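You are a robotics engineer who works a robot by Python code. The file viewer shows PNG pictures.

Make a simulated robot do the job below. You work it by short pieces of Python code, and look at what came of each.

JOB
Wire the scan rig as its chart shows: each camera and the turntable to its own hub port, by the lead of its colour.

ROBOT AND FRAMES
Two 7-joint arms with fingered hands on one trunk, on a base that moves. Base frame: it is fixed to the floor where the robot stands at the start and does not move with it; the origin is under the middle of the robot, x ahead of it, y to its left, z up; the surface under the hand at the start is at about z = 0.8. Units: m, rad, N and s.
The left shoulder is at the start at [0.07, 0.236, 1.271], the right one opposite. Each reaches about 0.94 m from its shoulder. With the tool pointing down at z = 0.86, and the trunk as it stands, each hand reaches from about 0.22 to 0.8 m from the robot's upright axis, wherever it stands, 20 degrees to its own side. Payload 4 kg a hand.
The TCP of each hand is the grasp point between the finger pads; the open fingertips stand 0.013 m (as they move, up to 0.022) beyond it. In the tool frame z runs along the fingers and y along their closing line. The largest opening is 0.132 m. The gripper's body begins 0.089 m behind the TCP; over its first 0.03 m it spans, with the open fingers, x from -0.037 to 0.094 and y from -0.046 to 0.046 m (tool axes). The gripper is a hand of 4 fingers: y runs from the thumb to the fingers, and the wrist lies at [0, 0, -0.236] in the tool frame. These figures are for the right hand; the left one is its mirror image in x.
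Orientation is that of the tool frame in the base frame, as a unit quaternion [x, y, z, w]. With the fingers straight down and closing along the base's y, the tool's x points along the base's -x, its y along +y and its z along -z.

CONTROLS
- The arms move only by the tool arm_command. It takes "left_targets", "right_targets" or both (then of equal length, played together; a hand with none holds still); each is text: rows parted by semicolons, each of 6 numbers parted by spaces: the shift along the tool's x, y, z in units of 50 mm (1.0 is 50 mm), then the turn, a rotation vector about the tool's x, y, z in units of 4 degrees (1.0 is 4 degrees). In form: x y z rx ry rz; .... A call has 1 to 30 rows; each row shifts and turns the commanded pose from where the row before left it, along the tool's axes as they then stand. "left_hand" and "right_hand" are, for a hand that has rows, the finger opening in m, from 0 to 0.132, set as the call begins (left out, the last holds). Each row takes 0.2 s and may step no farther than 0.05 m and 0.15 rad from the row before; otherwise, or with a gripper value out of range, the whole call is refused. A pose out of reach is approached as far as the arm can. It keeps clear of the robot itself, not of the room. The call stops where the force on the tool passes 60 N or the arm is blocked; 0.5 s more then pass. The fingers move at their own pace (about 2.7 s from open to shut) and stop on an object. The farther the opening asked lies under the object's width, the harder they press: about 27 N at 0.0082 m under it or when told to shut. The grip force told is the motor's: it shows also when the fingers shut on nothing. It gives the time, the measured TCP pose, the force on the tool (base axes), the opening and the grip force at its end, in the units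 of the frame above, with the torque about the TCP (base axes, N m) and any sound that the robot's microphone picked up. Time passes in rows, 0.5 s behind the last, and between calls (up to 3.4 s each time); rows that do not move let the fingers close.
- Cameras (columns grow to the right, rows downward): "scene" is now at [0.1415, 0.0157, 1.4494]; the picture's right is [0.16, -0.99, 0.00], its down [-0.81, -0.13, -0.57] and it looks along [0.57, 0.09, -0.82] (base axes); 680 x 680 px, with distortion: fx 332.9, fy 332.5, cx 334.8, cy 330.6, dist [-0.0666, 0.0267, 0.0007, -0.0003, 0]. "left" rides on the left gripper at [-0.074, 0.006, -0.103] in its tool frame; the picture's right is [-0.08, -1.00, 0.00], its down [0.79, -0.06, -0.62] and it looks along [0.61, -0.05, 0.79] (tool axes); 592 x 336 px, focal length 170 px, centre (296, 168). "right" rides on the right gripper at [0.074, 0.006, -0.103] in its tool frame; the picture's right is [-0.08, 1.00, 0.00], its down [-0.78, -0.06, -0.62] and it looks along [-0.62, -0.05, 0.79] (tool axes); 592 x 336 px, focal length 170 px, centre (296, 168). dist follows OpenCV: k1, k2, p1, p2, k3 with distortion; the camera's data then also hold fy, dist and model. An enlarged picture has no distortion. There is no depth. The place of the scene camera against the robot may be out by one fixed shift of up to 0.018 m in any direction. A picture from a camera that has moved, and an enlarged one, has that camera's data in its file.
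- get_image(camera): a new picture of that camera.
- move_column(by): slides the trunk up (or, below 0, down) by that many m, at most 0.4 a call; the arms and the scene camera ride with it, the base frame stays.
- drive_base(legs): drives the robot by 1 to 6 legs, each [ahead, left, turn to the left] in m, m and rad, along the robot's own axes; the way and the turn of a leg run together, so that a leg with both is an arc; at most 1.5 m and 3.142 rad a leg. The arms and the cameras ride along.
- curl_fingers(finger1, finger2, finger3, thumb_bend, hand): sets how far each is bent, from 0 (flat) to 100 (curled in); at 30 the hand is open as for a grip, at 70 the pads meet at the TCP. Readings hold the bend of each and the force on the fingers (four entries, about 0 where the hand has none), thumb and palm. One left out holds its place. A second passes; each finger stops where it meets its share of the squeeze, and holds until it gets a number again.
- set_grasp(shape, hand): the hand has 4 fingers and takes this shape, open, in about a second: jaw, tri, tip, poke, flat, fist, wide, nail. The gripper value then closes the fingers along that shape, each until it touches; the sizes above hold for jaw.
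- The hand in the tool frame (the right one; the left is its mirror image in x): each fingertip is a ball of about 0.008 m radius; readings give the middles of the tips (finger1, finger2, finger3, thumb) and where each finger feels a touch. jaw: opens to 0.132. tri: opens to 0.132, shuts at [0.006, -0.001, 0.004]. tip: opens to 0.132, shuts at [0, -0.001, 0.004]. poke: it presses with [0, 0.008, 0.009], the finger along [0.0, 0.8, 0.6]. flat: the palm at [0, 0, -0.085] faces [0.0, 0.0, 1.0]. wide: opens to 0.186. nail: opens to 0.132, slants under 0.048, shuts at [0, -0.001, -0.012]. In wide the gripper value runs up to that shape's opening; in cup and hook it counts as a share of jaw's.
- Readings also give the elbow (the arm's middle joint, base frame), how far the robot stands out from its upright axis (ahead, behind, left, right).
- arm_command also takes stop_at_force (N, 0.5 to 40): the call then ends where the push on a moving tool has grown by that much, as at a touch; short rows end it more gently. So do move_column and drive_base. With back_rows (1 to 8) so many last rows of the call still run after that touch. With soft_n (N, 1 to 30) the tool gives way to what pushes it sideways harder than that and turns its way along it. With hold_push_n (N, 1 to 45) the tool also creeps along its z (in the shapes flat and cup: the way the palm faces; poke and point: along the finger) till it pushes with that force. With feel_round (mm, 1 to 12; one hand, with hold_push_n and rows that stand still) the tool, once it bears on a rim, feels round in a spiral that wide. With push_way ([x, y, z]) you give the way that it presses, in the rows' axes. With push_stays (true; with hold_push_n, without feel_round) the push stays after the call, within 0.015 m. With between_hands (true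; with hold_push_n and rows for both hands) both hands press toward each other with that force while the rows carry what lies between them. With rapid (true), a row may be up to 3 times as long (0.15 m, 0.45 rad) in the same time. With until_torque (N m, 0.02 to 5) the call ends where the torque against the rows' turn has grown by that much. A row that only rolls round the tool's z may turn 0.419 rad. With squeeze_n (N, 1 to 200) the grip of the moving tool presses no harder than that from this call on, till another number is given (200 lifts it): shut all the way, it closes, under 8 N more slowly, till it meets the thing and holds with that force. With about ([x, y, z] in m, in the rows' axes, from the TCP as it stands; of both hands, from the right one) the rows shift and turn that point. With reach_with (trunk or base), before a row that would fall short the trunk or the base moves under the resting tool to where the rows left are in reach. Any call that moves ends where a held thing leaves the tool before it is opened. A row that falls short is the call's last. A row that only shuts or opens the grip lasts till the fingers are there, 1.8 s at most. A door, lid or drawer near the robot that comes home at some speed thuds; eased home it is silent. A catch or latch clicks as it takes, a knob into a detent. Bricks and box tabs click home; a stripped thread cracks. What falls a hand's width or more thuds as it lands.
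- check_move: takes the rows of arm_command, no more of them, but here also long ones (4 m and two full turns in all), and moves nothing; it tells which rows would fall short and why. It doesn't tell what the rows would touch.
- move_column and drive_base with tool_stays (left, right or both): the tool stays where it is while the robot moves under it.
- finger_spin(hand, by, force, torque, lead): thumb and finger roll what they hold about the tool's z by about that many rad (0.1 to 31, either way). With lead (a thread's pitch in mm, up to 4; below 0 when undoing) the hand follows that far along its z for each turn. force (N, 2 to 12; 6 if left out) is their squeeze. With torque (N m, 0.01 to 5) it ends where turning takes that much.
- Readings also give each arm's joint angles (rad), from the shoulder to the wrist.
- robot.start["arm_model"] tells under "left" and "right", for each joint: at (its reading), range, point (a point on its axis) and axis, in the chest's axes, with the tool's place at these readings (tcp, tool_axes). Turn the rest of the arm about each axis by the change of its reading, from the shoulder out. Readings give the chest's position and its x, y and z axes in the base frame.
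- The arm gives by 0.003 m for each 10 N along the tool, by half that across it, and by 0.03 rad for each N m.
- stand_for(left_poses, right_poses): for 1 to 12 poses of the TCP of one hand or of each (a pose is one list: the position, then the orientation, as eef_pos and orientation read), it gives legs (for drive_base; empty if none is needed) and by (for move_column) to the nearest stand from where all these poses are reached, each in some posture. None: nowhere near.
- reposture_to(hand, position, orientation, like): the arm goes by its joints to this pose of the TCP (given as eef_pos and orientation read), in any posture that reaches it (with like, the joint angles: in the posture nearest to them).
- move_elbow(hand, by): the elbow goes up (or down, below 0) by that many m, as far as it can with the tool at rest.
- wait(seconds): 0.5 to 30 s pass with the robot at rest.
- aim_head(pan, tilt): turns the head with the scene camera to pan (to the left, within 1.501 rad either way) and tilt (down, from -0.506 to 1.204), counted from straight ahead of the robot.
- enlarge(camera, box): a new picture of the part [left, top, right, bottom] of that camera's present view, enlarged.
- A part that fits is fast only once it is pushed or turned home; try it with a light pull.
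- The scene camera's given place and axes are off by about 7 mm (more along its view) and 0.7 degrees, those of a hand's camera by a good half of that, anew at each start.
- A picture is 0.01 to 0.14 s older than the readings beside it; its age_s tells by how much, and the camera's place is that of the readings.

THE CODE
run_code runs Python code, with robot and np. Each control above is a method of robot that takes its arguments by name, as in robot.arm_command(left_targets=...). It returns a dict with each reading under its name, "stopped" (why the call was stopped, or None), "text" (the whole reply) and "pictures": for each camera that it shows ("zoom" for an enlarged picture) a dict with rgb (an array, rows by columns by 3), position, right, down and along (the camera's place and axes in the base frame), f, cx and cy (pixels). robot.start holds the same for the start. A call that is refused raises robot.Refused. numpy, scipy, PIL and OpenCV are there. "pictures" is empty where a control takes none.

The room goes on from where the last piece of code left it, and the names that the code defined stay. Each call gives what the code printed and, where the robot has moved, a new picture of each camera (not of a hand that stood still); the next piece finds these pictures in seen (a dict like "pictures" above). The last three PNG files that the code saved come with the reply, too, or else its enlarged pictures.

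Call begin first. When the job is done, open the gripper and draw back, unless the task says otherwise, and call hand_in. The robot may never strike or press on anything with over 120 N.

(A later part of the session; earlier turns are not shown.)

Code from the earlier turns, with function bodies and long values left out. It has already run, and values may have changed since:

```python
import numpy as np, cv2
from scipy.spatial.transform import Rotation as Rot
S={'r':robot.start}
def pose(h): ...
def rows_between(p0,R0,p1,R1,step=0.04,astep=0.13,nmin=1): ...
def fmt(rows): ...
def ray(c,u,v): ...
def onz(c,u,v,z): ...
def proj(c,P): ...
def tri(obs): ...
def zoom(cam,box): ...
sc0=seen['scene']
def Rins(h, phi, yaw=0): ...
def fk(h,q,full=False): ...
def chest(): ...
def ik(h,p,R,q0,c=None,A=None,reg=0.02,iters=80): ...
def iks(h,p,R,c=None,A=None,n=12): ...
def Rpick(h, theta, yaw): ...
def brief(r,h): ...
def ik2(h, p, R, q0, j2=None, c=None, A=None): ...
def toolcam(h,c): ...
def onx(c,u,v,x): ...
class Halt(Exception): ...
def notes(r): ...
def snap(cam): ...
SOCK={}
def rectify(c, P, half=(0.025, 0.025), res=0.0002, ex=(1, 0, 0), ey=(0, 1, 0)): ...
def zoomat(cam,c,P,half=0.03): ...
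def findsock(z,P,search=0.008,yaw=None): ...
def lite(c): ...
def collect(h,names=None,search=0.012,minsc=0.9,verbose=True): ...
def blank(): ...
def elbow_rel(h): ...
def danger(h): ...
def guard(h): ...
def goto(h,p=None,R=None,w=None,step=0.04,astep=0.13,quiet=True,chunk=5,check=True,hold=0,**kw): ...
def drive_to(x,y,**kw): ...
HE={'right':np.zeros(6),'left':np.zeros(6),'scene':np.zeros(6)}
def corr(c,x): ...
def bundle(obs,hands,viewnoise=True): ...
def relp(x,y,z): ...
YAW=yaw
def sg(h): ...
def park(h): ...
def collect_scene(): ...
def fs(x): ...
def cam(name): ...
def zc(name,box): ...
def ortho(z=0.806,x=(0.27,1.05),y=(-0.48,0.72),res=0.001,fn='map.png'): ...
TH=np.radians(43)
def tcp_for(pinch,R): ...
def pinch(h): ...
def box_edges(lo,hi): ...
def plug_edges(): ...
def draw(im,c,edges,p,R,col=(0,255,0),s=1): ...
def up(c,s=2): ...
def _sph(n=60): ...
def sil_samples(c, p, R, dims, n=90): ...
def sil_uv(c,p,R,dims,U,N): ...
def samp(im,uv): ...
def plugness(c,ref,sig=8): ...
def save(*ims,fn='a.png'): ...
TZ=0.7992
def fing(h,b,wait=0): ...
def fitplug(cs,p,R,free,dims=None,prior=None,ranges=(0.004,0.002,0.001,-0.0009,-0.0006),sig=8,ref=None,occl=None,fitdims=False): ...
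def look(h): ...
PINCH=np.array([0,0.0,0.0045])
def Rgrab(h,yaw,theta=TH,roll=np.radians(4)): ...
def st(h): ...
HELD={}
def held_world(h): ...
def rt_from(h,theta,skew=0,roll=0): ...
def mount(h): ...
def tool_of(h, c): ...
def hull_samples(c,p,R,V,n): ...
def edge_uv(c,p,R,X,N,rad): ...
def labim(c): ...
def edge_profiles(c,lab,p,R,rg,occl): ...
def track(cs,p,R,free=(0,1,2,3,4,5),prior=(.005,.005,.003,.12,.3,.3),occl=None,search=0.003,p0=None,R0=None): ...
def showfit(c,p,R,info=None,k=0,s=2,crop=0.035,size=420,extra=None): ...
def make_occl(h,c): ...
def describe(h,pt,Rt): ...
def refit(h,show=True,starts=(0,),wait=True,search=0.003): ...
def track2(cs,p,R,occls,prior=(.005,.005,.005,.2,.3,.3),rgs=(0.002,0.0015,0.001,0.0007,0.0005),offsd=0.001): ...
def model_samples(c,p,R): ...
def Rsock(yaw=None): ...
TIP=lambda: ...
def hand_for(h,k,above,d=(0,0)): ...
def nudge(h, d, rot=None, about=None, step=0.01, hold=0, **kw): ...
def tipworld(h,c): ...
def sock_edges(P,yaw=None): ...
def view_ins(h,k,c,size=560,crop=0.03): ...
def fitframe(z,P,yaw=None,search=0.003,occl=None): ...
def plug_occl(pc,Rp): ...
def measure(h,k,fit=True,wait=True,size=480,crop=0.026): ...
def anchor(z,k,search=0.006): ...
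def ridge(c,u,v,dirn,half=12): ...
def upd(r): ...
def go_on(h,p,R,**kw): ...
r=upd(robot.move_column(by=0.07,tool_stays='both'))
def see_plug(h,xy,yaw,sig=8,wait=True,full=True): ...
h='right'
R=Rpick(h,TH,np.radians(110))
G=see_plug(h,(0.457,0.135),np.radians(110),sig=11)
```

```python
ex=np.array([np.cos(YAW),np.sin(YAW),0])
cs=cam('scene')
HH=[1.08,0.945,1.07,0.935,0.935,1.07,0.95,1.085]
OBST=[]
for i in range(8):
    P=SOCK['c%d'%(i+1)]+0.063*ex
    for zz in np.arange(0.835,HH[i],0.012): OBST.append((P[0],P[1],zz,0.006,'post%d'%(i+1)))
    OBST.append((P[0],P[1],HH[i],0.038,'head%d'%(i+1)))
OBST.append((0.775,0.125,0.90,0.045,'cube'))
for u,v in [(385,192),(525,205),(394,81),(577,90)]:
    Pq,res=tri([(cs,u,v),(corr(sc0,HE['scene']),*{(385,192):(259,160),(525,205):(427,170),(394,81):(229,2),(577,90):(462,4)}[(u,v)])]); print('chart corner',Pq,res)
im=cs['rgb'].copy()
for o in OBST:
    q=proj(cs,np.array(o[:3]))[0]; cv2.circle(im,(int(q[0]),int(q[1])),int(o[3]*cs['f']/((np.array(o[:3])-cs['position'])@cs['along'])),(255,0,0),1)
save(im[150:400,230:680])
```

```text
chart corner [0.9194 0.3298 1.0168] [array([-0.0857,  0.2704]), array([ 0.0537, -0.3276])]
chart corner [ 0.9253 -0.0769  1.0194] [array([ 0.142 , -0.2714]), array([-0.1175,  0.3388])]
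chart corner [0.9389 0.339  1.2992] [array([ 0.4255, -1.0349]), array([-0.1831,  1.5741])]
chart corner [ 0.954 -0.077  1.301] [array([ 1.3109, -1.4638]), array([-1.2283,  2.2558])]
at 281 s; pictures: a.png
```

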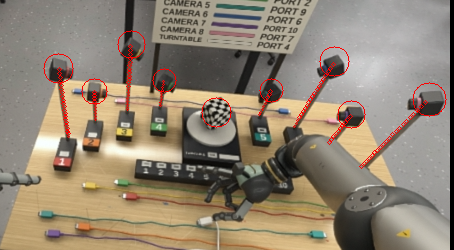

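```python
for yy in np.arange(-0.08,0.345,0.02):
    for zz in np.arange(1.02,1.31,0.02): OBST.append((0.925+0.08*(zz-1.02)-0.02*(yy-0.13),yy,zz,0.015,'chart'))
for yy in (-0.06,0.31):
    for zz in np.arange(0.8,1.02,0.015): OBST.append((0.945,yy,zz,0.012,'chartleg'))
OB=np.array([o[:4] for o in OBST],float); OBN=[o[4] for o in OBST]
HS=np.array([(0,0.02,0.005,.011),(0,-0.02,0.004,.012),(0,0.036,-0.008,.011),(0,0.058,-0.04,.012),(0,0.047,-0.065,.012),(0,-0.034,-0.01,.012),(0,-0.058,-0.04,.014),(0,-0.045,-0.08,.017),
 (0.023,0.104,-0.013,.011),(0.023,0.09,-0.032,.011),(0.023,0.07,-0.06,.012),(-0.023,0.033,-0.037,.011),(-0.023,0,-0.03,.01),(-0.023,-0.022,-0.044,.01),
 (0,0,-0.125,.048),(0,0,-0.18,.04),(0,0,-0.236,.048),(0.076,0.006,-0.106,.022)])
def spheres(h,p,R,q=None,c=None,A=None):
    s=HS.copy()
    if h=='left': s[:,0]*=-1
    s[:,:3]=p+R.apply(s[:,:3])
    if q is not None:
        if c is None: c,A=chest()
        pts=c+fk(h,q,True)[2]@A.T
        arm=[(*(pts[4]*(1-t)+pts[3]*t),0.047) for t in np.linspace(0,1,7)]+[(*(pts[3]*(1-t)+pts[1]*t),0.06) for t in np.linspace(0,0.6,4)]
        s=np.r_[s,np.array(arm)]
    return s
def clear(s):
    D=np.linalg.norm(s[:,None,:3]-OB[None,:,:3],axis=2)-s[:,None,3]-OB[None,:,3]; i,j=np.unravel_index(D.argmin(),D.shape); return D[i,j],OBN[j],i
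def other(h): return 'left' if h=='right' else 'right'
def cur_spheres(h): return spheres(h,*pose(h),np.array(S['r'][h+'_joint angles']))
def path_clear(h,p1,R1,both=True):
    p0,R0=pose(h); q=np.array(S['r'][h+'_joint angles']); rv=(R0.inv()*R1).as_rotvec(); n=max(1,int(np.linalg.norm(p1-p0)/0.02),int(np.linalg.norm(rv)/0.1)); worst=(9,'',0); so=cur_spheres(other(h)); wh=9
    for t in np.arange(1,n+1)/n:
        p,R=p0+(p1-p0)*t,R0*Rot.from_rotvec(rv*t); q=ik(h,p,R,q,reg=0.002,iters=6)[0]; s=spheres(h,p,R,q); worst=min(worst,clear(s))
        wh=min(wh,(np.linalg.norm(s[:,None,:3]-so[None,:,:3],axis=2)-s[:,None,3]-so[None,:,3]).min())
    return worst,wh
_goto=goto
def goto(h,p=None,R=None,margin=0.012,hands=0.01,**kw):
    p0,R0=pose(h); p=p0 if p is None else np.array(p,float); R=R0 if R is None else R
    w,wh=path_clear(h,p,R)
    if w[0]<margin or wh<hands: raise Halt('too near: %s, other arm %.3f'%(w,wh))
    return _goto(h,p,R,**kw)
_drive=drive_to
def drive_to(x,y,margin=0.015,**kw):
    bx,by,bh=S['r']['robot x, y, heading']; d=np.array([x-bx,y-by,0,0])
    for hh in ('left','right'):
        if kw.get('tool_stays') in (hh,'both'): continue
        s=cur_spheres(hh); w=min(clear(s+d*t) for t in np.linspace(0,1,max(2,int(np.linalg.norm(d)/0.02))))
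        if w[0]<margin: raise Halt('drive too near: %s %s'%(hh,w))
    return _drive(x,y,**kw)
def base_for(h,p,R,dx=0.43,dy=0.08):
    W=np.array(p)-R.apply([0,0,0.236]); return W[0]-0.07-dx, W[1]-sg(h)*(0.236-dy)
pp,Rp,i6=track([G['z']],[0.4539,0.1376,0.8088],Rot.from_euler('xyz',[-1.4,18.5,103.6],True),search=0)
def Rrel(h,theta): return rt_from(h,theta).inv()   # tool attitude in the plug frame
R=Rp*Rrel(h,46); print(R.as_quat(),base_for(h,tcp_for(pp,R),R))
goto(h,tcp_for(pp+[0,0,0.07],R),R)
drive_to(-0.02,0.17,tool_stays='right'); brief(S['r'],h)
fing(h,62.5)
goto(h,tcp_for(pp+Rp.apply([-0.004,0,0])+[0,0,0.03],R),R,step=0.02)
c=look(h); z=corr(zoomat(h,c,pp,0.04),HE[h]); pp,Rp,i6=track([z],pp,Rp,occl=make_occl(h,c)); print(pp,Rp.as_euler('xyz',True),i6['inl'],i6['tot'],i6['med'])
save(showfit(z,pp,Rp,i6,crop=0.04))
```

```text
[-0.5958 -0.7675 -0.1536  0.18  ] (np.float64(-0.023655698481807874), np.float64(0.1853362811658958))
base [-0.0197, 0.173, -0.004] None
right t 287.0 stop None p [0.4515, 0.1381, 0.8847] F [0.6, 0.7, -0.4] w 0.1181 g 0.1 q [ 1.08  0.54 -1.66  1.5  -0.88 -0.01  2.16]
  bend [0.0, 62.0, 100.0, 61.0] tips [-0.0003, 0.0215, 0.0045] [-0.0007, -0.0231, 0.0036] ff [0.0, 0.1, 0.0, 0.1, 0.0, 0.0] F [-0.2, 0.0, -0.2]
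[0.4556 0.1359 0.8102] [  0.022   18.1355 103.6489] 92 105 0.041
at 290 s; pictures: scene, right, left, a.png
```

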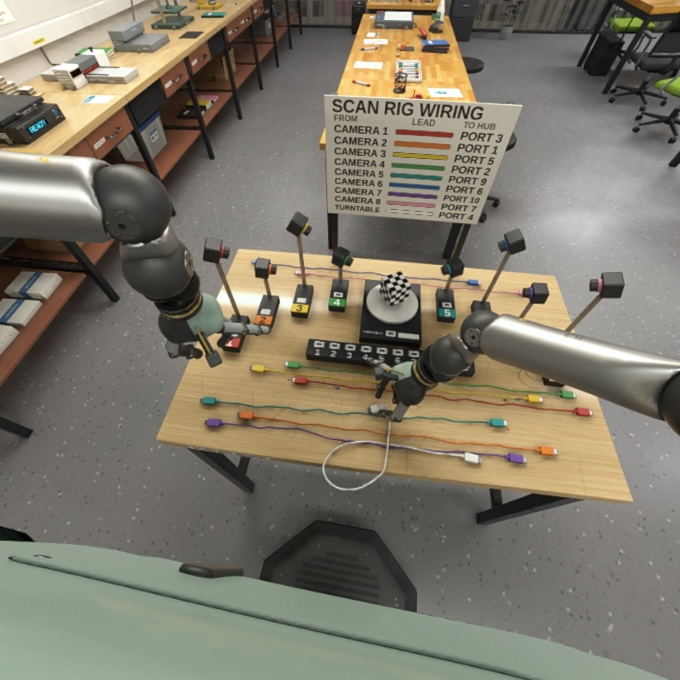

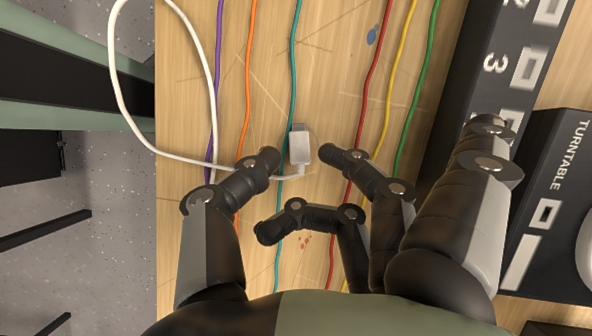

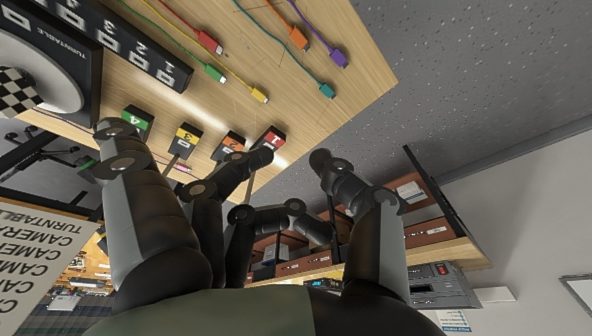

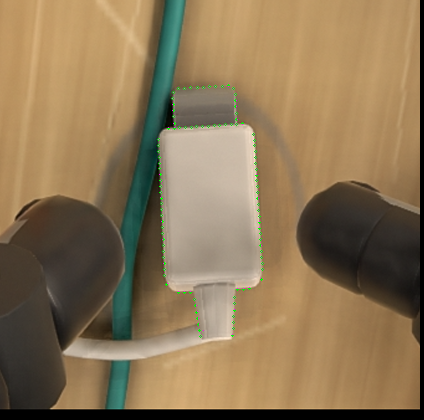

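```python
tp,tR=tool_of(h,c); d=pp+Rp.apply([-0.004,0,0])-(tp+tR.apply(PINCH)); print(d)
nudge(h,[d[0],d[1],d[2]+0.008],step=0.008)
r=nudge(h,[0,0,-0.008],step=0.0015,stop_at_force=2.5); notes(r); st(h)
c=look(h); z=corr(zoomat(h,c,pp,0.04),HE[h]); pp,Rp,i6=track([z],pp,Rp,occl=make_occl(h,c)); tp,tR=tool_of(h,c); HELD[h]=(tR.inv().apply(pp-tp),tR.inv()*Rp); describe(h,*HELD[h])
i1=showfit(z,pp,Rp,i6,crop=0.04)
fing(h,65); fing(h,66.5,wait=0.5)
F=refit(h,show=False); save(i1,F['im'])
```

```text
[ 0.0002 -0.0002 -0.0275]
  >> stopped in row 6 (right hand): the force on the tool changed by as much as was asked; the commanded pose now lies on the row's line, as far along as the tool got
  pinch [0.4551 0.1345 0.8118] tips [-0.0003, 0.0215, 0.0045] [-0.0002, -0.023, 0.0037] ff [0.0, 0.1, 0.0, 0.0, 2.2, 0.1] F [0.2, -1.2, 2.8] touch [None, None, None, [-0.0053, -0.0247, 0.0148]]
  in tool [ 0.0021 -0.0007  0.0079] theta 45.5 skew 0.2 roll 2.3 tips (mm) [[-4.0, -22.2, 1.6], [-5.6, 22.6, 0.7]]
  bend [0.0, 65.0, 100.0, 65.0] tips [0.0005, 0.0171, 0.0059] [0.0002, -0.0174, 0.0028] ff [0.0, 1.3, 0.0, 0.1, 1.2, 0.0] F [-0.1, 0.1, 1.0]
  bend [0.0, 70.0, 100.0, 63.0] tips [0.001, 0.0096, 0.0031] [0.0002, -0.0234, 0.0047] ff [0.0, 0.5, 0.0, 0.0, 3.7, 0.0] F [1.8, -1.2, 2.3]
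  fit 44/84 0.064  in tool [ 0.0008 -0.0056  0.0074] theta 47.0 skew 4.0 roll 12.4 tips (mm) [[-2.0, -14.3, 6.3], [-3.6, 17.5, -2.4]]
at 298 s; pictures: scene, right, a.png
```

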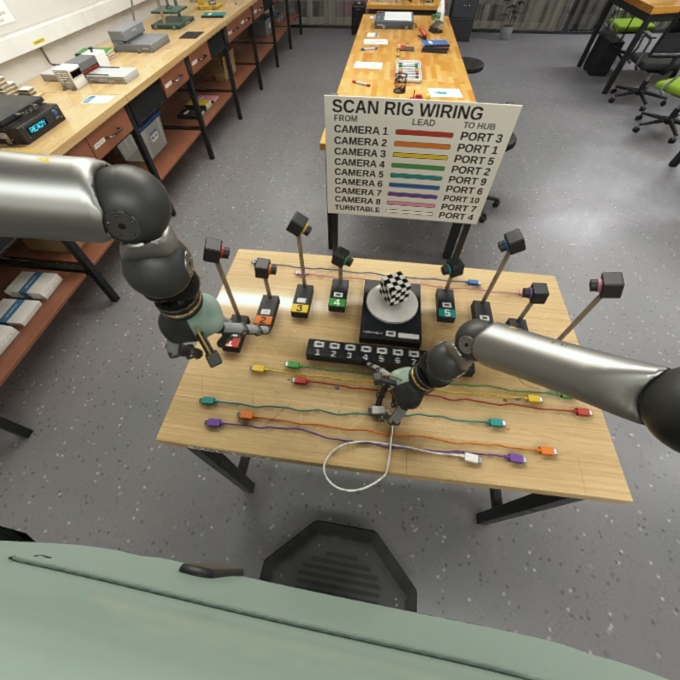

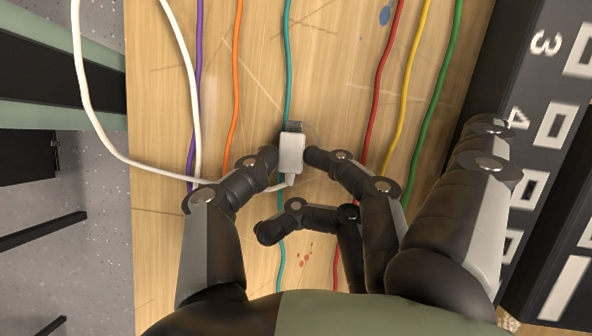

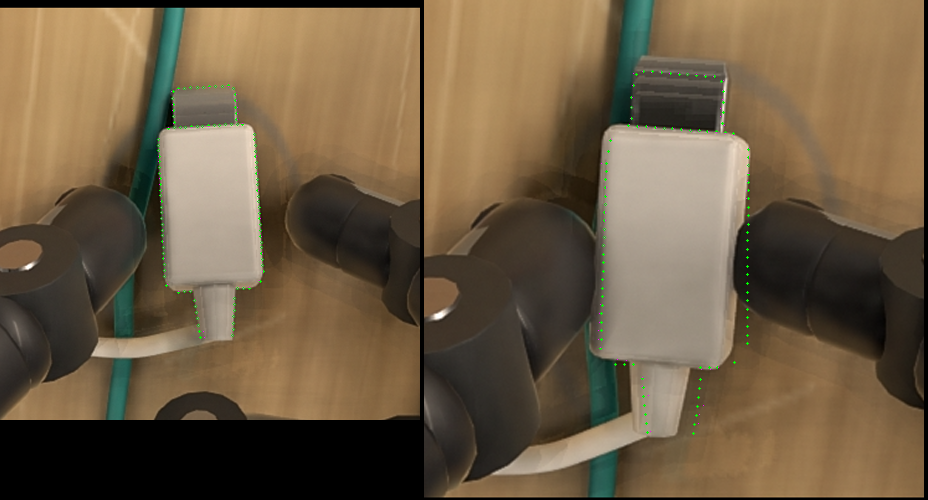

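```python
fing(h,61,wait=0.5)
nudge(h,[0,0,0.06],step=0.015)
r=upd(robot.set_grasp(shape='tip',hand=h)); r=upd(robot.wait(seconds=2)); print(r['right_fingertips'])
def grip(h,w,sq=None,rows=1,show=True):
    kw={} if sq is None else dict(squeeze_n=sq)
    r=upd(robot.arm_command(**{h+'_targets':'; '.join(['0 0 0 0 0 0']*rows),h+'_hand':w},**kw)); notes(r)
    if show: print('  grip',h,'t',r['time'],'w',r[h+'_width'],'g',r[h+'_gripper_force'],'tips',r[h+'_fingertips'][1],r[h+'_fingertips'][3],'ff',r[h+'_finger forces'],'F',r[h+'_wrist_force'])
    return r
grip(h,0.028); grip(h,0.028); print(S['r']['right_fingertips'])
G=see_plug(h,(0.45,0.136),np.radians(103),sig=11); save(G['im'])
```

```text
bend [0.0, 61.0, 100.0, 59.0] tips [0.0, 0.0243, 0.0033] [0.0002, -0.0327, 0.0055] ff [0.1, 0.1, 0.0, 0.0, 5.4, 0.0] F [-2.4, -1.2, 6.1]
[[0.0233, 0.1032, -0.0116], [0.0004, 0.0733, 0.0054], [-0.0229, 0.1033, -0.0119], [-0.0011, -0.0746, 0.0043]]
  grip right t 306.4 w 0.0241 g 0.1 tips [0.0008, 0.0102, 0.0013] [0.0001, -0.0196, 0.0023] ff [0.1, 0.1, 0.1, 0.0, 0.0, 0.0] F [0.3, 0.4, -0.2]
  grip right t 307.1 w 0.028 g 0.2 tips [0.0001, 0.0208, 0.0048] [0.0002, -0.0228, 0.0045] ff [0.0, 0.0, 0.1, 0.1, 0.1, 0.1] F [0.7, 0.0, -0.9]
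[[0.0227, 0.1024, -0.0106], [0.0001, 0.0208, 0.0048], [-0.0232, 0.1003, -0.0097], [0.0002, -0.0228, 0.0045]]
  plug [0.4528 0.1354 0.8052] yaw 91.5 fit 54/107 0.146
   6dof [0.4529 0.1352 0.8087] [-0.9  3.5 91.5] 95/107 0.039
at 308 s; pictures: scene, right, a.png
```

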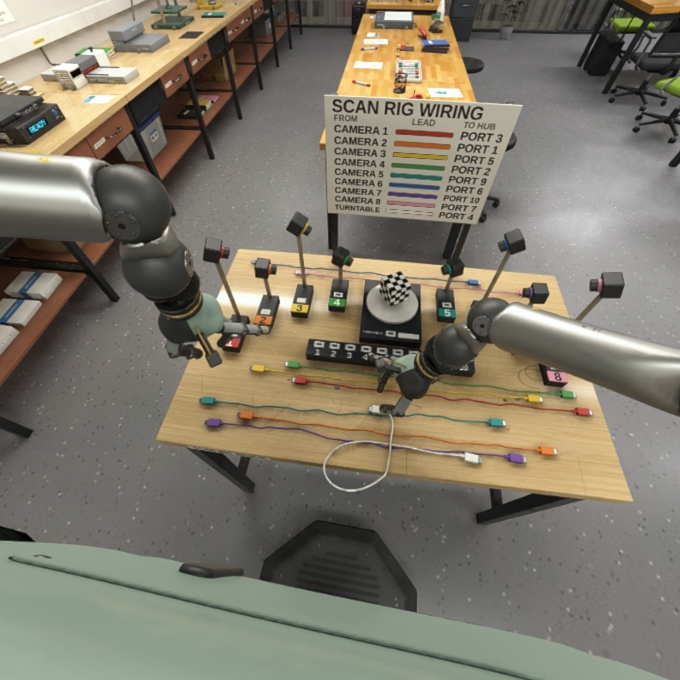

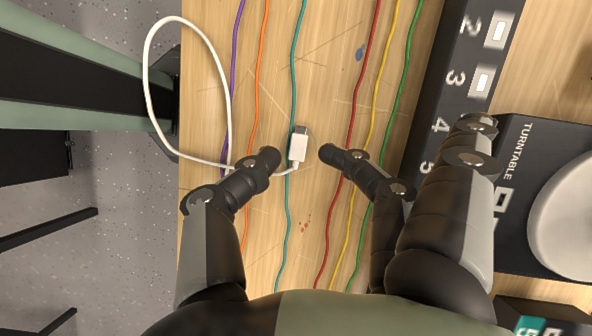

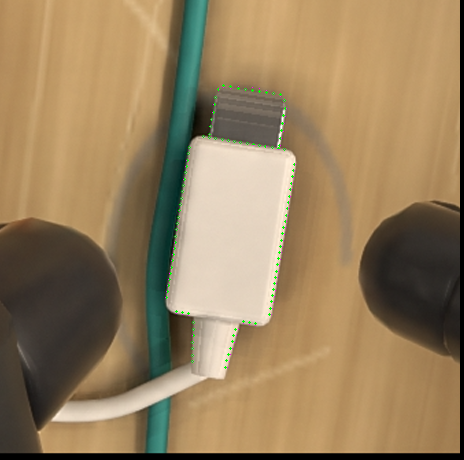

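```python
HS=np.array([(0,0.02,0.005,.011),(0,-0.02,0.004,.012),(0,0.036,-0.008,.011),(0,0.058,-0.04,.012),(0,0.047,-0.065,.012),(0,-0.034,-0.01,.012),(0,-0.058,-0.04,.014),(0,-0.045,-0.08,.017),
 (0.023,0.101,-0.010,.011),(0.023,0.088,-0.03,.011),(0.023,0.07,-0.058,.012),(-0.023,0.101,-0.010,.011),(-0.023,0.088,-0.03,.011),(-0.023,0.07,-0.058,.012),
 (0,0,-0.125,.048),(0,0,-0.18,.04),(0,0,-0.236,.048),(0.076,0.006,-0.106,.022)])
def descend_pick(h,G,theta,xg=-0.002,sig=8,w=0.026):
    Rp=Rot.from_euler('z',G['yaw']); R=Rp*Rrel(h,theta)
    goto(h,tcp_for(G['p']+Rp.apply([xg,0,0])+[0,0,0.03],R),R,w=w,step=0.02,hold=2)
    G=see_plug(h,G['p'][:2],G['yaw'],sig=sig); tp,tR=tool_of(h,G['c']); Rp=G['R']; R=Rp*Rrel(h,theta)
    P=tp+tR.apply(PINCH); d=G['p']+Rp.apply([xg,0,0])-P; d[2]=TZ+0.016-P[2]
    nudge(h,d,rot=(R*tR.inv()).as_rotvec(),about=P,step=0.008)
    r=nudge(h,[0,0,-0.008],step=0.001,stop_at_force=2); print('  touch',r['stopped'] is not None); st(h)
    nudge(h,[0,0,0.001])
    return G
G=descend_pick(h,G,20,sig=11)
G2=see_plug(h,G['p'][:2],G['yaw'],sig=11); tp,tR=tool_of(h,G2['c']); HELD[h]=(tR.inv().apply(G2['p']-tp),tR.inv()*G2['R']); describe(h,*HELD[h]); st(h)
grip(h,0.0,sq=6,rows=4); grip(h,0.0,sq=6,rows=2); st(h)
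nudge(h,[0,0,0.03],step=0.006); st(h)
F=refit(h,show=False); save(G2['im'],F['im'])
```

```text
plug [0.4533 0.1341 0.8052] yaw 91.4 fit 64/105 0.06
   6dof [0.4532 0.1349 0.8086] [-0.4  4.5 91.3] 105/107 0.03
  touch True
  pinch [0.4518 0.1329 0.8109] tips [0.0001, 0.0208, 0.0048] [-0.0004, -0.0226, 0.0025] ff [0.1, 0.0, 0.0, 0.0, 0.9, 0.0] F [0.2, -0.2, 0.5] touch [None, None, None, [-0.0052, -0.025, 0.0129]]
  plug [0.4538 0.1336 0.8052] yaw 91.7 fit 70/103 0.11
   6dof [0.4538 0.1344 0.8072] [-0.3  4.4 91.4] 103/107 0.037
  in tool [0.     0.0005 0.0118] theta 19.7 skew -0.1 roll 0.3 tips (mm) [[-2.3, -20.3, 6.7], [-2.6, 23.5, 7.0]]
  pinch [0.451  0.1315 0.8122] tips [0.0001, 0.0208, 0.0048] [-0.0001, -0.023, 0.0042] ff [0.1, 0.0, 0.0, 0.0, 0.1, 0.1] F [-0.3, 0.6, -0.7] touch None
  grip right t 314.6 w 0.0136 g 6.0 tips [0.0004, 0.0151, 0.0045] [-0.0008, -0.0165, 0.0043] ff [0.0, 5.6, 0.5, 0.0, 5.6, 0.1] F [0.0, -1.3, 0.1]
  grip right t 315.1 w 0.0136 g 6.2 tips [0.0004, 0.0151, 0.0045] [-0.0008, -0.0165, 0.0043] ff [0.1, 5.5, 1.6, 0.0, 5.7, 0.1] F [0.8, -0.2, 1.5]
  pinch [0.4529 0.1311 0.8126] tips [0.0004, 0.0151, 0.0045] [-0.0008, -0.0165, 0.0043] ff [0.1, 5.5, 1.6, 0.0, 5.7, 0.1] F [0.8, -0.2, 1.5] touch [None, [-0.0001, 0.0084, 0.0051], [-0.0244, 0.0792, 0.009], [-0.0002, -0.0086, 0.0036]]
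  pinch [0.4528 0.1312 0.8426] tips [0.0004, 0.0151, 0.0045] [-0.0008, -0.0165, 0.0043] ff [0.1, 5.6, 0.0, 0.0, 5.8, 0.0] F [-0.3, -0.9, 0.2] touch [None, [-0.0001, 0.0087, 0.0051], None, [0.0002, -0.0091, 0.0037]]
  fit 52/83 0.105  in tool [ 0.0005 -0.0002  0.0111] theta 23.1 skew -0.7 roll 5.8 tips (mm) [[-2.8, -14.6, 7.5], [-3.7, 16.8, 4.0]]
at 317 s; pictures: scene, right, a.png
```

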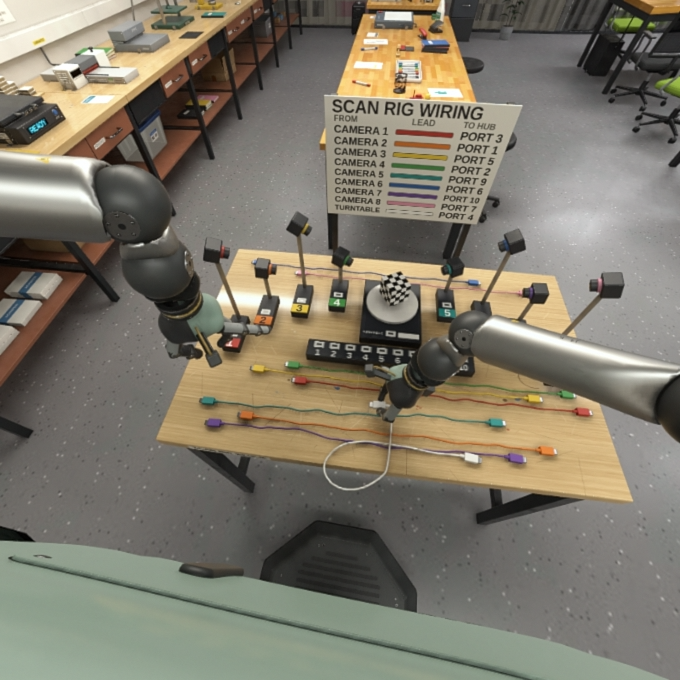

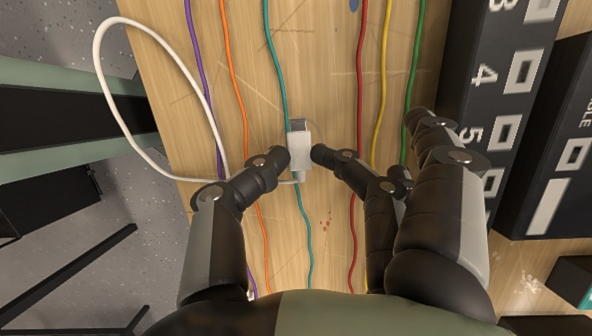

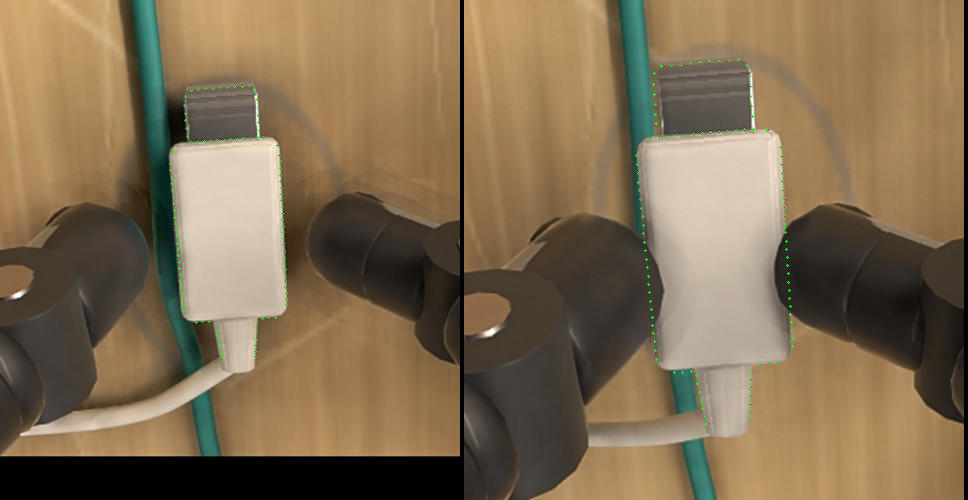

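```python
print(S['r']['right_fingertips'],S['r']['right_bend'])
nudge(h,[0,0,0.03],step=0.008)
r=upd(robot.wait(seconds=2)); print(r['right_fingertips'],r['right_bend'])
r=grip(h,0.012,sq=6,rows=5); print(r['right_fingertips'],r['right_bend'])
r=upd(robot.wait(seconds=2)); print(r['right_fingertips'],r['right_bend'],r['right_finger forces'])
```

```text
[[0.0233, 0.077, 0.0028], [0.0004, 0.0151, 0.0045], [-0.0237, 0.0772, 0.004], [-0.0008, -0.0165, 0.0043]] [27.0, 66.0, 26.0, 66.0]
[[0.0233, 0.077, 0.0028], [0.0004, 0.0151, 0.0045], [-0.0237, 0.0772, 0.004], [-0.0008, -0.0165, 0.0043]] [27.0, 66.0, 26.0, 66.0]
  grip right t 321.9 w 0.0136 g 5.3 tips [0.0004, 0.0151, 0.0045] [-0.0002, -0.0162, 0.0028] ff [0.1, 4.9, 0.1, 0.1, 4.9, 0.0] F [0.4, 0.3, -0.3]
[[0.0224, 0.0813, 0.0012], [0.0004, 0.0151, 0.0045], [-0.0225, 0.0819, 0.0011], [-0.0002, -0.0162, 0.0028]] [23.0, 66.0, 22.0, 66.0]
[[0.0236, 0.0816, 0.0019], [0.0004, 0.0151, 0.0045], [-0.0232, 0.0815, 0.0015], [-0.0002, -0.0162, 0.0028]] [23.0, 66.0, 23.0, 66.0] [0.1, 4.9, 0.1, 0.0, 4.9, 0.0]
at 324 s; pictures: scene, right
```

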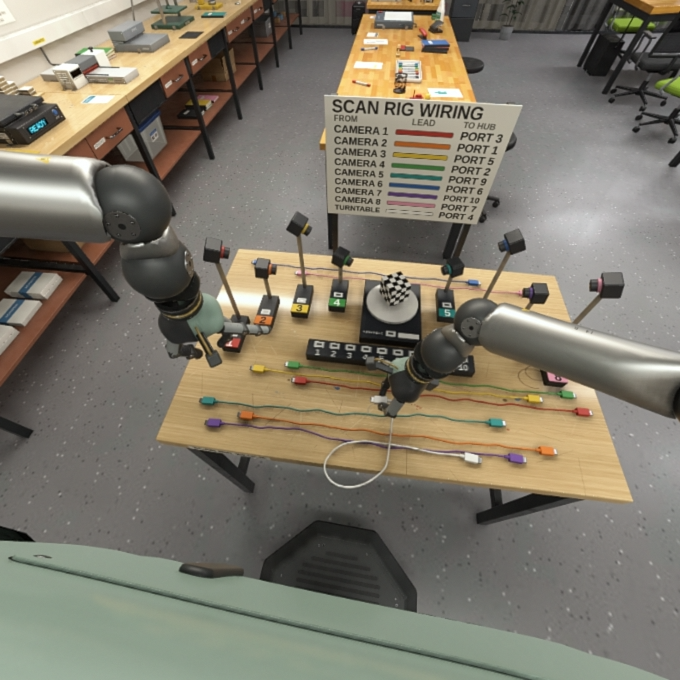

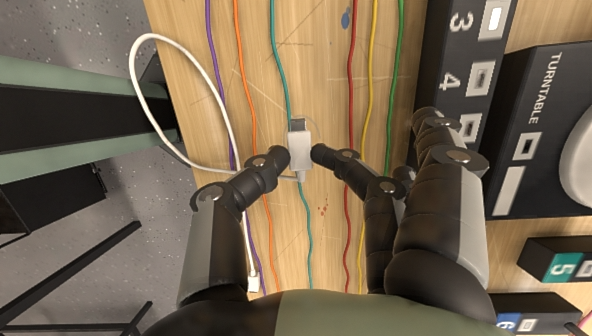

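```python
nudge(h,[0,0,-0.04],step=0.008)
r=upd(robot.curl_fingers(finger1=0,finger3=0,hand=h)); print(r['right_fingertips'],r['right_bend'],r['right_finger forces'])
r=upd(robot.wait(seconds=2)); print(r['right_fingertips'],r['right_bend'],r['right_finger forces'])
r=upd(robot.arm_command(right_targets='0 0 0 0 0 0; 0 0 0 0 0 0',squeeze_n=9)); print(r['right_fingertips'],r['right_bend'],r['right_finger forces'],r['right_shape'])
r=upd(robot.wait(seconds=2)); print(r['right_fingertips'],r['right_bend'],r['right_finger forces'])
```

```text
[[0.0229, 0.0927, -0.0045], [0.0004, 0.0151, 0.0045], [-0.0228, 0.0926, -0.0054], [-0.0002, -0.0162, 0.0028]] [13.0, 66.0, 13.0, 66.0] [0.1, 4.6, 0.1, 0.0, 4.7, 0.0]
[[0.023, 0.0921, -0.004], [0.0004, 0.0151, 0.0045], [-0.0228, 0.0934, -0.0052], [-0.0002, -0.0162, 0.0028]] [12.0, 66.0, 11.0, 66.0] [0.1, 4.7, 0.0, 0.0, 4.7, 0.1]
[[0.023, 0.1008, -0.012], [0.0004, 0.0151, 0.0045], [-0.0226, 0.0979, -0.0092], [-0.0002, -0.0162, 0.0028]] [3.0, 66.0, 7.0, 66.0] [0.0, 4.7, 0.0, 0.1, 4.7, 0.1] fingers
[[0.0232, 0.1033, -0.0137], [0.0004, 0.0151, 0.0045], [-0.0226, 0.0979, -0.0092], [-0.0002, -0.0162, 0.0028]] [1.0, 66.0, 7.0, 66.0] [0.0, 4.6, 0.0, 0.0, 4.7, 0.0]
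at 331 s; pictures: scene, right
```

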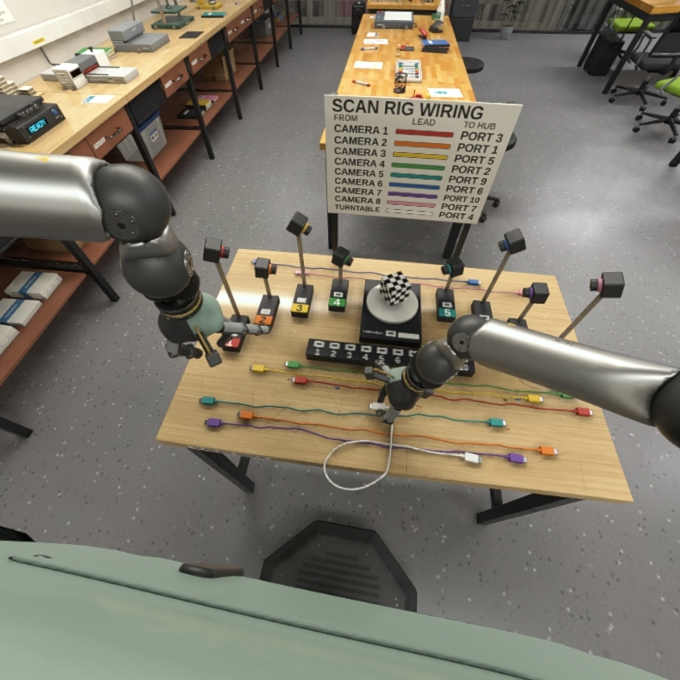

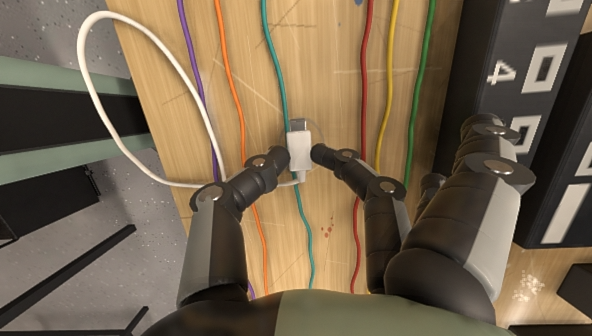

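```python
def Rvice_rel():
    # B's tool attitude in the plug frame: pointing at the tongue's side, thumb on the plug's top face
    z=np.array([-1.,0,0]); y=np.array([0,0,-1.]); return Rot.from_matrix(np.c_[np.cross(y,z),y,z])
c0,A0=chest(); print(c0)
for pitch in (0,20,35):
  for yawd in (90,70):
    Rp=Rot.from_euler('z',np.radians(yawd))*Rot.from_euler('y',np.radians(-pitch)); P=relp(0.48,0,0.98)
    RB=Rp*Rvice_rel(); RA=Rp*Rrel('right',50)
    qB,eB,mB,ptsB=ik2('left',tcp_for(P,RB),RB,[0.6,0.5,-1,1.3,-0.3,0.8,0.4],0.6)
    qA,eA,mA,ptsA=ik2('right',tcp_for(P,RA),RA,[1.0,0.6,-1.5,1.4,-0.8,0.2,2.1],0.6)
    print(pitch,yawd,'B',qB.round(2),round(eB,4),round(mB,2),(ptsB[3]-c0).round(2),'| A',qA.round(2),round(eA,4),round(mA,2))
print(S['r']['left_joint angles'],S['r']['left_eef_pos'])
```

```text
[-0.0171  0.1749  1.4234]
0 90 B [ 0.88  0.62 -1.91  1.24  0.47  0.93 -2.08] 0.0 0.66 [ 0.29  0.41 -0.2 ] | A [ 0.82  0.71 -1.22  1.67 -0.84  0.1   2.24] 0.0 0.63
0 70 B [ 0.95  0.42 -1.88  0.88  0.2   1.38 -2.17] 0.0 0.63 [ 0.33  0.35 -0.2 ] | A [ 0.5   0.72 -0.95  1.88 -0.73 -0.28  2.38] 0.0 0.63
20 90 B [ 1.1   0.74 -1.93  1.55 -0.    0.57 -2.26] 0.0 0.63 [ 0.31  0.45 -0.13] | A [ 0.6   0.68 -1.04  1.49 -0.77  0.44  2.  ] 0.0 0.7
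20 70 B [ 1.21  0.54 -2.02  1.25 -0.18  0.97 -2.39] 0.0 0.55 [ 0.35  0.39 -0.12] | A [ 0.21  0.68 -0.74  1.76 -0.57  0.09  2.06] 0.0 0.76
35 90 B [ 1.24  0.74 -1.93  1.69 -0.26  0.31 -2.23] 0.0 0.63 [ 0.32  0.45 -0.1 ] | A [ 0.58  0.63 -1.11  1.29 -0.64  0.79  1.92] 0.0 0.83
35 70 B [ 1.34  0.56 -2.    1.43 -0.43  0.69 -2.44] 0.0 0.56 [ 0.36  0.39 -0.08] | A [ 0.39  0.76 -1.17  1.6  -0.07  0.48  2.17] 0.0 0.83
[1.845, 0.956, -2.033, 2.255, -1.356, -0.19, 1.967] [0.41, 0.4604, 1.0786]
at 331 s; pictures: none, as the robot has not moved
```

```python
def repost(h,p,R,q0,j2=0.6,margin=0.03,zmin=0.86):
    q,e,m,pts=ik2(h,p,R,q0,j2)
    if e>0.002: raise Halt('no ik %s %s'%(q,e))
    qs=np.array(S['r'][h+'_joint angles']); c,A=chest(); so=cur_spheres(other(h)); w=(9,'',0);wh=9;zl=9
    for t in np.linspace(0,1,30):
        qq=qs+(q-qs)*t; P,Rm=fk(h,qq); s=spheres(h,c+A@P,Rot.from_matrix(A@Rm),qq); w=min(w,clear(s)); zl=min(zl,(s[:,2]-s[:,3]).min())
        wh=min(wh,(np.linalg.norm(s[:,None,:3]-so[None,:,:3],axis=2)-s[:,None,3]-so[None,:,3]).min())
    if w[0]<margin or wh<0.03 or zl<zmin: raise Halt('reposture too near %s other %.3f low %.3f'%(w,wh,zl))
    r=upd(robot.reposture_to(hand=h,position=[float(x) for x in p],orientation=[float(x) for x in R.as_quat()],like=[float(x) for x in q])); notes(r)
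    if r['stopped']: brief(r,h); raise Halt(r['stopped'])
    return r
QB=[0.88,0.62,-1.91,1.24,0.47,0.93,-2.08]; QA=[0.82,0.71,-1.22,1.67,-0.84,0.1,2.24]
def Rhand(h): return Rot.from_euler('z',-sg(h)*np.pi/2)   # plug attitude for the hand-over when h holds it
def place_plug(h,P,Rp):
    pt,Rt=HELD[h]; R=Rp*Rt.inv(); return np.array(P)-R.apply(pt),R
PH=relp(0.48,0,0.98)
RB=Rhand('right')*Rvice_rel()
upd(robot.set_grasp(shape='tip',hand='left'))
repost('left',tcp_for(PH+[0,0.16,0.02],RB),RB,QB); brief(S['r'],'left')
grip('left',0.034,rows=3)
goto(h,*place_plug(h,PH,Rhand(h)),step=0.015,quiet=False)
F=refit(h,show=False)
cb=cam('left'); zb=corr(zoomat('left',cb,F['p'],0.04),HE['left'])
save(F['im'],showfit(zb,F['p'],F['R'],crop=0.04,size=500))
```

```text
left t 337.2 stop None p [0.4612, 0.3378, 1.0005] F [0.6, 0.7, 0.2] w 0.132 g 0.1 q [ 0.92  0.81 -2.06  1.11  0.95  1.16 -1.68]
  grip left t 340.1 w 0.0346 g 0.1 tips [0.0001, 0.0243, 0.0049] [0.0002, -0.0268, 0.0032] ff [0.0, 0.0, 0.0, 0.0, 0.0, 0.1] F [-0.7, 0.6, 1.2]
right t 344.4 stop None p [0.4578, 0.1682, 0.9907] F [0.0, -0.1, 0.7] w 0.1077 g 5.4 q [ 1.14  0.56 -1.49  1.83 -1.08 -0.32  2.65]
  elbow [ 0.3477  0.3988 -0.1273]
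  fit 61/82 0.048  in tool [ 0.001  -0.0002  0.0105] theta 25.2 skew -0.7 roll 5.1 tips (mm) [[-3.3, -14.8, 6.5], [-4.2, 16.5, 5.0]]
at 345 s; pictures: scene, right, left, a.png
```

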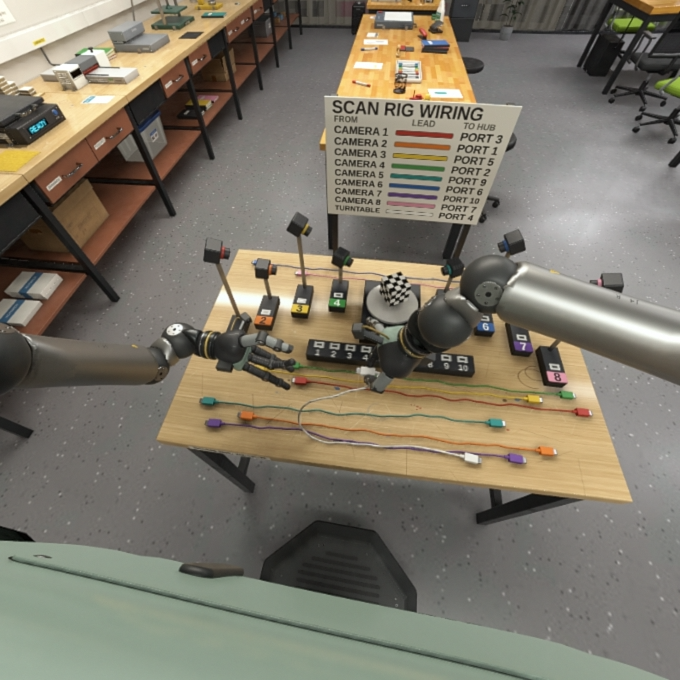

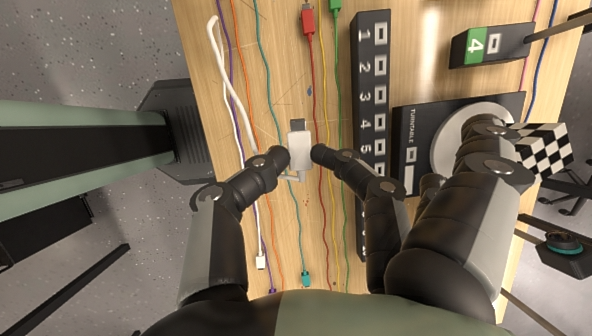

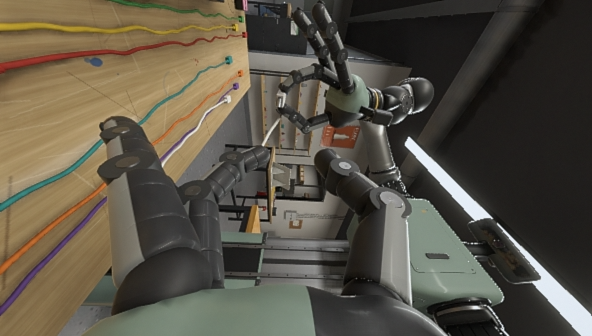

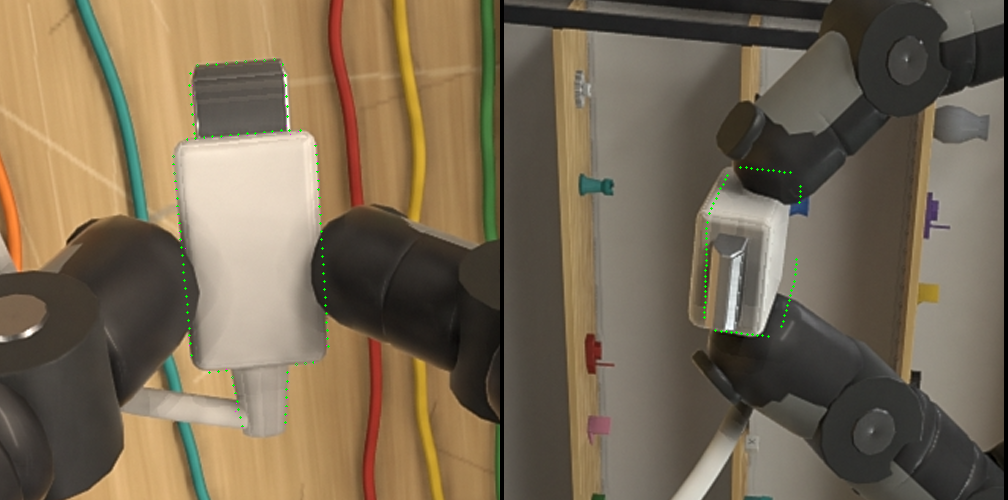

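```python
def coarse_shift(c,p,R,occl=None,search=0.004):
    X,N,rad,part,uv,t,g,ppm=edge_profiles(c,labim(c),p,R,search*1.5,occl)
    g=cv2.GaussianBlur(g,(0,0),sigmaX=max(1,0.0003*ppm),sigmaY=0.01)
    s=np.arange(-int(search*ppm),int(search*ppm)+1); D=np.array(np.meshgrid(s,s)).reshape(2,-1).T
    idx=np.clip(np.round(D@N.T-t[0]).astype(int),0,len(t)-1); b=D[(g[np.arange(len(X))[None],idx].mean(1)-0.01*np.linalg.norm(D,axis=1)/ppm/0.001).argmax()]
    return (c['right']*b[0]+c['down']*b[1])/ppm
def both_occl(cA,cB,hA):
    o1=make_occl(hA,cA); o2=make_occl(other(hA),cB); return lambda c,uv:o1(c,uv)|o2(c,uv)
def fit_both(h,pg=None,Rg=None,search=0.004,offsd=0.001):
    # h holds (or is about to hold) the plug, the other hand looks on
    b=other(h); cA=look(h); cB=cam(b); tp,tR=tool_of(h,cA)
    if pg is None: pt,Rt=HELD[h]; pg,Rg=tp+tR.apply(pt),tR*Rt
    zA=corr(zoomat(h,cA,pg,0.034),HE[h]); zB=corr(zoomat(b,cB,pg,0.034),HE[b]); oc=both_occl(cA,cB,h)
    pg=pg+coarse_shift(zA,pg,Rg,oc,search); dB=coarse_shift(zB,pg,Rg,oc,search); al=zA['along']*(dB@zA['along']); pg=pg+al; dB=dB-al
    zB2=dict(zB,position=zB['position']-dB)
    p_,R_,info=track2([zA,zB2],pg,Rg,[oc,oc],rgs=(0.0015,0.001,0.0007,0.0005),offsd=offsd)
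    offB=info['off'][1]-dB; bp,bR=tool_of(b,cB); bp=bp+offB
    inA=(tR.inv().apply(p_-tp),tR.inv()*R_); inB=(bR.inv().apply(p_-bp),bR.inv()*R_)
    print('  two views',info['inl'],info['n'],info['med'],'offset',(offB*1000).round(1),end=''); describe(h,*inA)
    ims=[showfit(zA,p_,R_,info,0,crop=0.035,size=460),showfit(info['cs'][1],p_,R_,info,1,crop=0.035,size=460)]
    return dict(p=p_,R=R_,inA=inA,inB=inB,toolA=(tp,tR),toolB=(bp,bR),ims=ims,info=info)
b='left'
V=fit_both(h); HELD[h]=V['inA']
def vice_move(V,b,back,xb=0.0075):
    bp,bR=V['toolB']; P=bp+bR.apply(PINCH); tgt=V['p']+V['R'].apply([xb+back,0,0]); RB=V['R']*Rvice_rel()
    return nudge(b,tgt-P,rot=(RB*bR.inv()).as_rotvec(),about=P,step=0.015)
vice_move(V,b,0.03)
V=fit_both(h); HELD[h]=V['inA']; save(*V['ims'])
```

```text
two views 114 [82, 40] 0.038 offset [0.5 0.1 1.8]  in tool [0.0009 0.     0.0107] theta 26.1 skew -0.3 roll 0.8 tips (mm) [[-3.3, -15.0, 5.5], [-4.4, 16.3, 6.3]]
  two views 115 [82, 42] 0.043 offset [-0.9  0.8 -1. ]  in tool [ 0.0009 -0.      0.0107] theta 25.8 skew -0.3 roll 2.2 tips (mm) [[-3.3, -14.9, 5.9], [-4.4, 16.4, 6.0]]
at 349 s; pictures: scene, left, a.png
```

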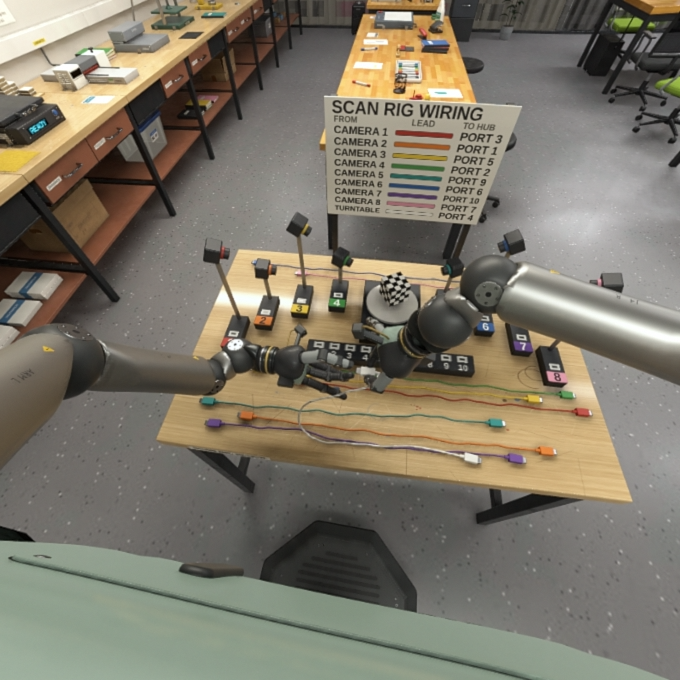

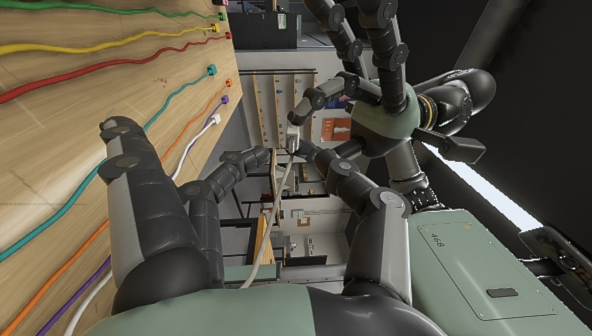

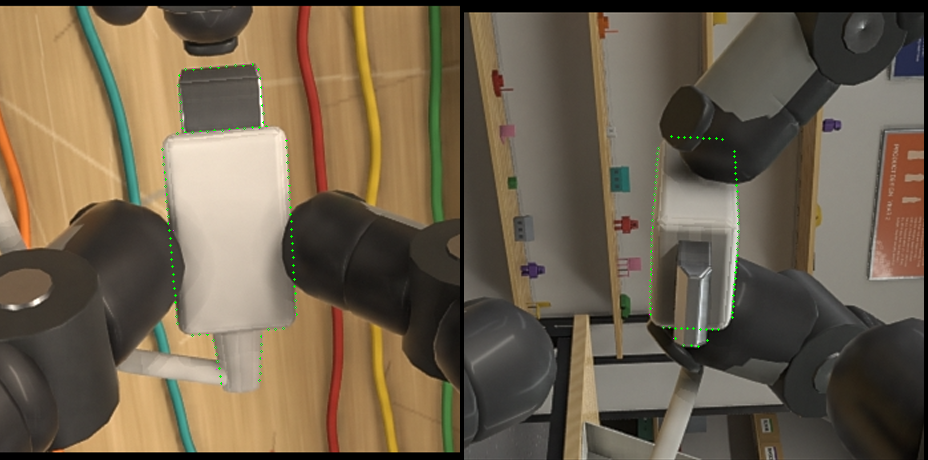

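```python
vice_move(V,b,0.0)
grip(b,0.0,sq=8,rows=4); grip(b,0.0,sq=8,rows=1); st(b); st(h)
grip(h,0.030,rows=3); st(b)
V=fit_both(h); save(*V['ims']); print('in B',V['inB'][0],(V['inB'][1]*Rvice_rel()).as_rotvec()*57.3)
```

```text
grip left t 352.1 w 0.0098 g 8.4 tips [0.0004, 0.0118, 0.0045] [0.0001, -0.0125, 0.0035] ff [0.1, 6.5, 0.0, 0.0, 6.5, 0.1] F [1.0, 0.5, -0.6]
  grip left t 352.5 w 0.0098 g 7.8 tips [0.0004, 0.0118, 0.0045] [0.0001, -0.0125, 0.0035] ff [0.0, 6.6, 0.0, 0.0, 6.3, 0.0] F [0.0, -1.1, 0.0]
  pinch [0.4576 0.179  0.9809] tips [0.0004, 0.0118, 0.0045] [0.0001, -0.0125, 0.0035] ff [0.0, 6.6, 0.0, 0.0, 6.3, 0.0] F [0.0, -1.1, 0.0] touch [None, [0.0006, 0.0055, 0.0037], None, [-0.0004, -0.0063, 0.0031]]
  pinch [0.4579 0.1699 0.9853] tips [0.0004, 0.0151, 0.0045] [-0.0002, -0.0162, 0.0028] ff [0.0, 4.7, 0.1, 0.0, 4.7, 0.0] F [0.1, 0.4, 0.4] touch [None, [-0.0005, 0.0087, 0.0053], None, [-0.0001, -0.0091, 0.0036]]
  grip right t 353.7 w 0.031 g 0.1 tips [0.0002, 0.023, 0.0054] [-0.0003, -0.0257, 0.0029] ff [0.1, 0.0, 0.1, 0.0, 0.1, 0.1] F [-0.3, 0.2, 0.8]
  pinch [0.4576 0.1792 0.9808] tips [0.0, 0.0119, 0.0048] [0.0001, -0.0125, 0.0035] ff [0.0, 6.6, 0.0, 0.0, 6.5, 0.0] F [-0.2, -1.1, -0.2] touch [None, [-0.0005, 0.006, 0.0039], None, [0.0006, -0.0065, 0.0036]]
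  two views 74 [47, 31] 0.018 offset [-0.1  1.1 -0.7]  in tool [ 0.0015 -0.      0.0107] theta 26.0 skew -0.1 roll 0.9 tips (mm) [[-3.6, -22.9, 4.6], [-5.0, 25.8, 5.8]]
in B [-0.0007 -0.0001  0.0107] [0.218  0.1047 1.0678]
at 354 s; pictures: scene, right, left, a.png
```

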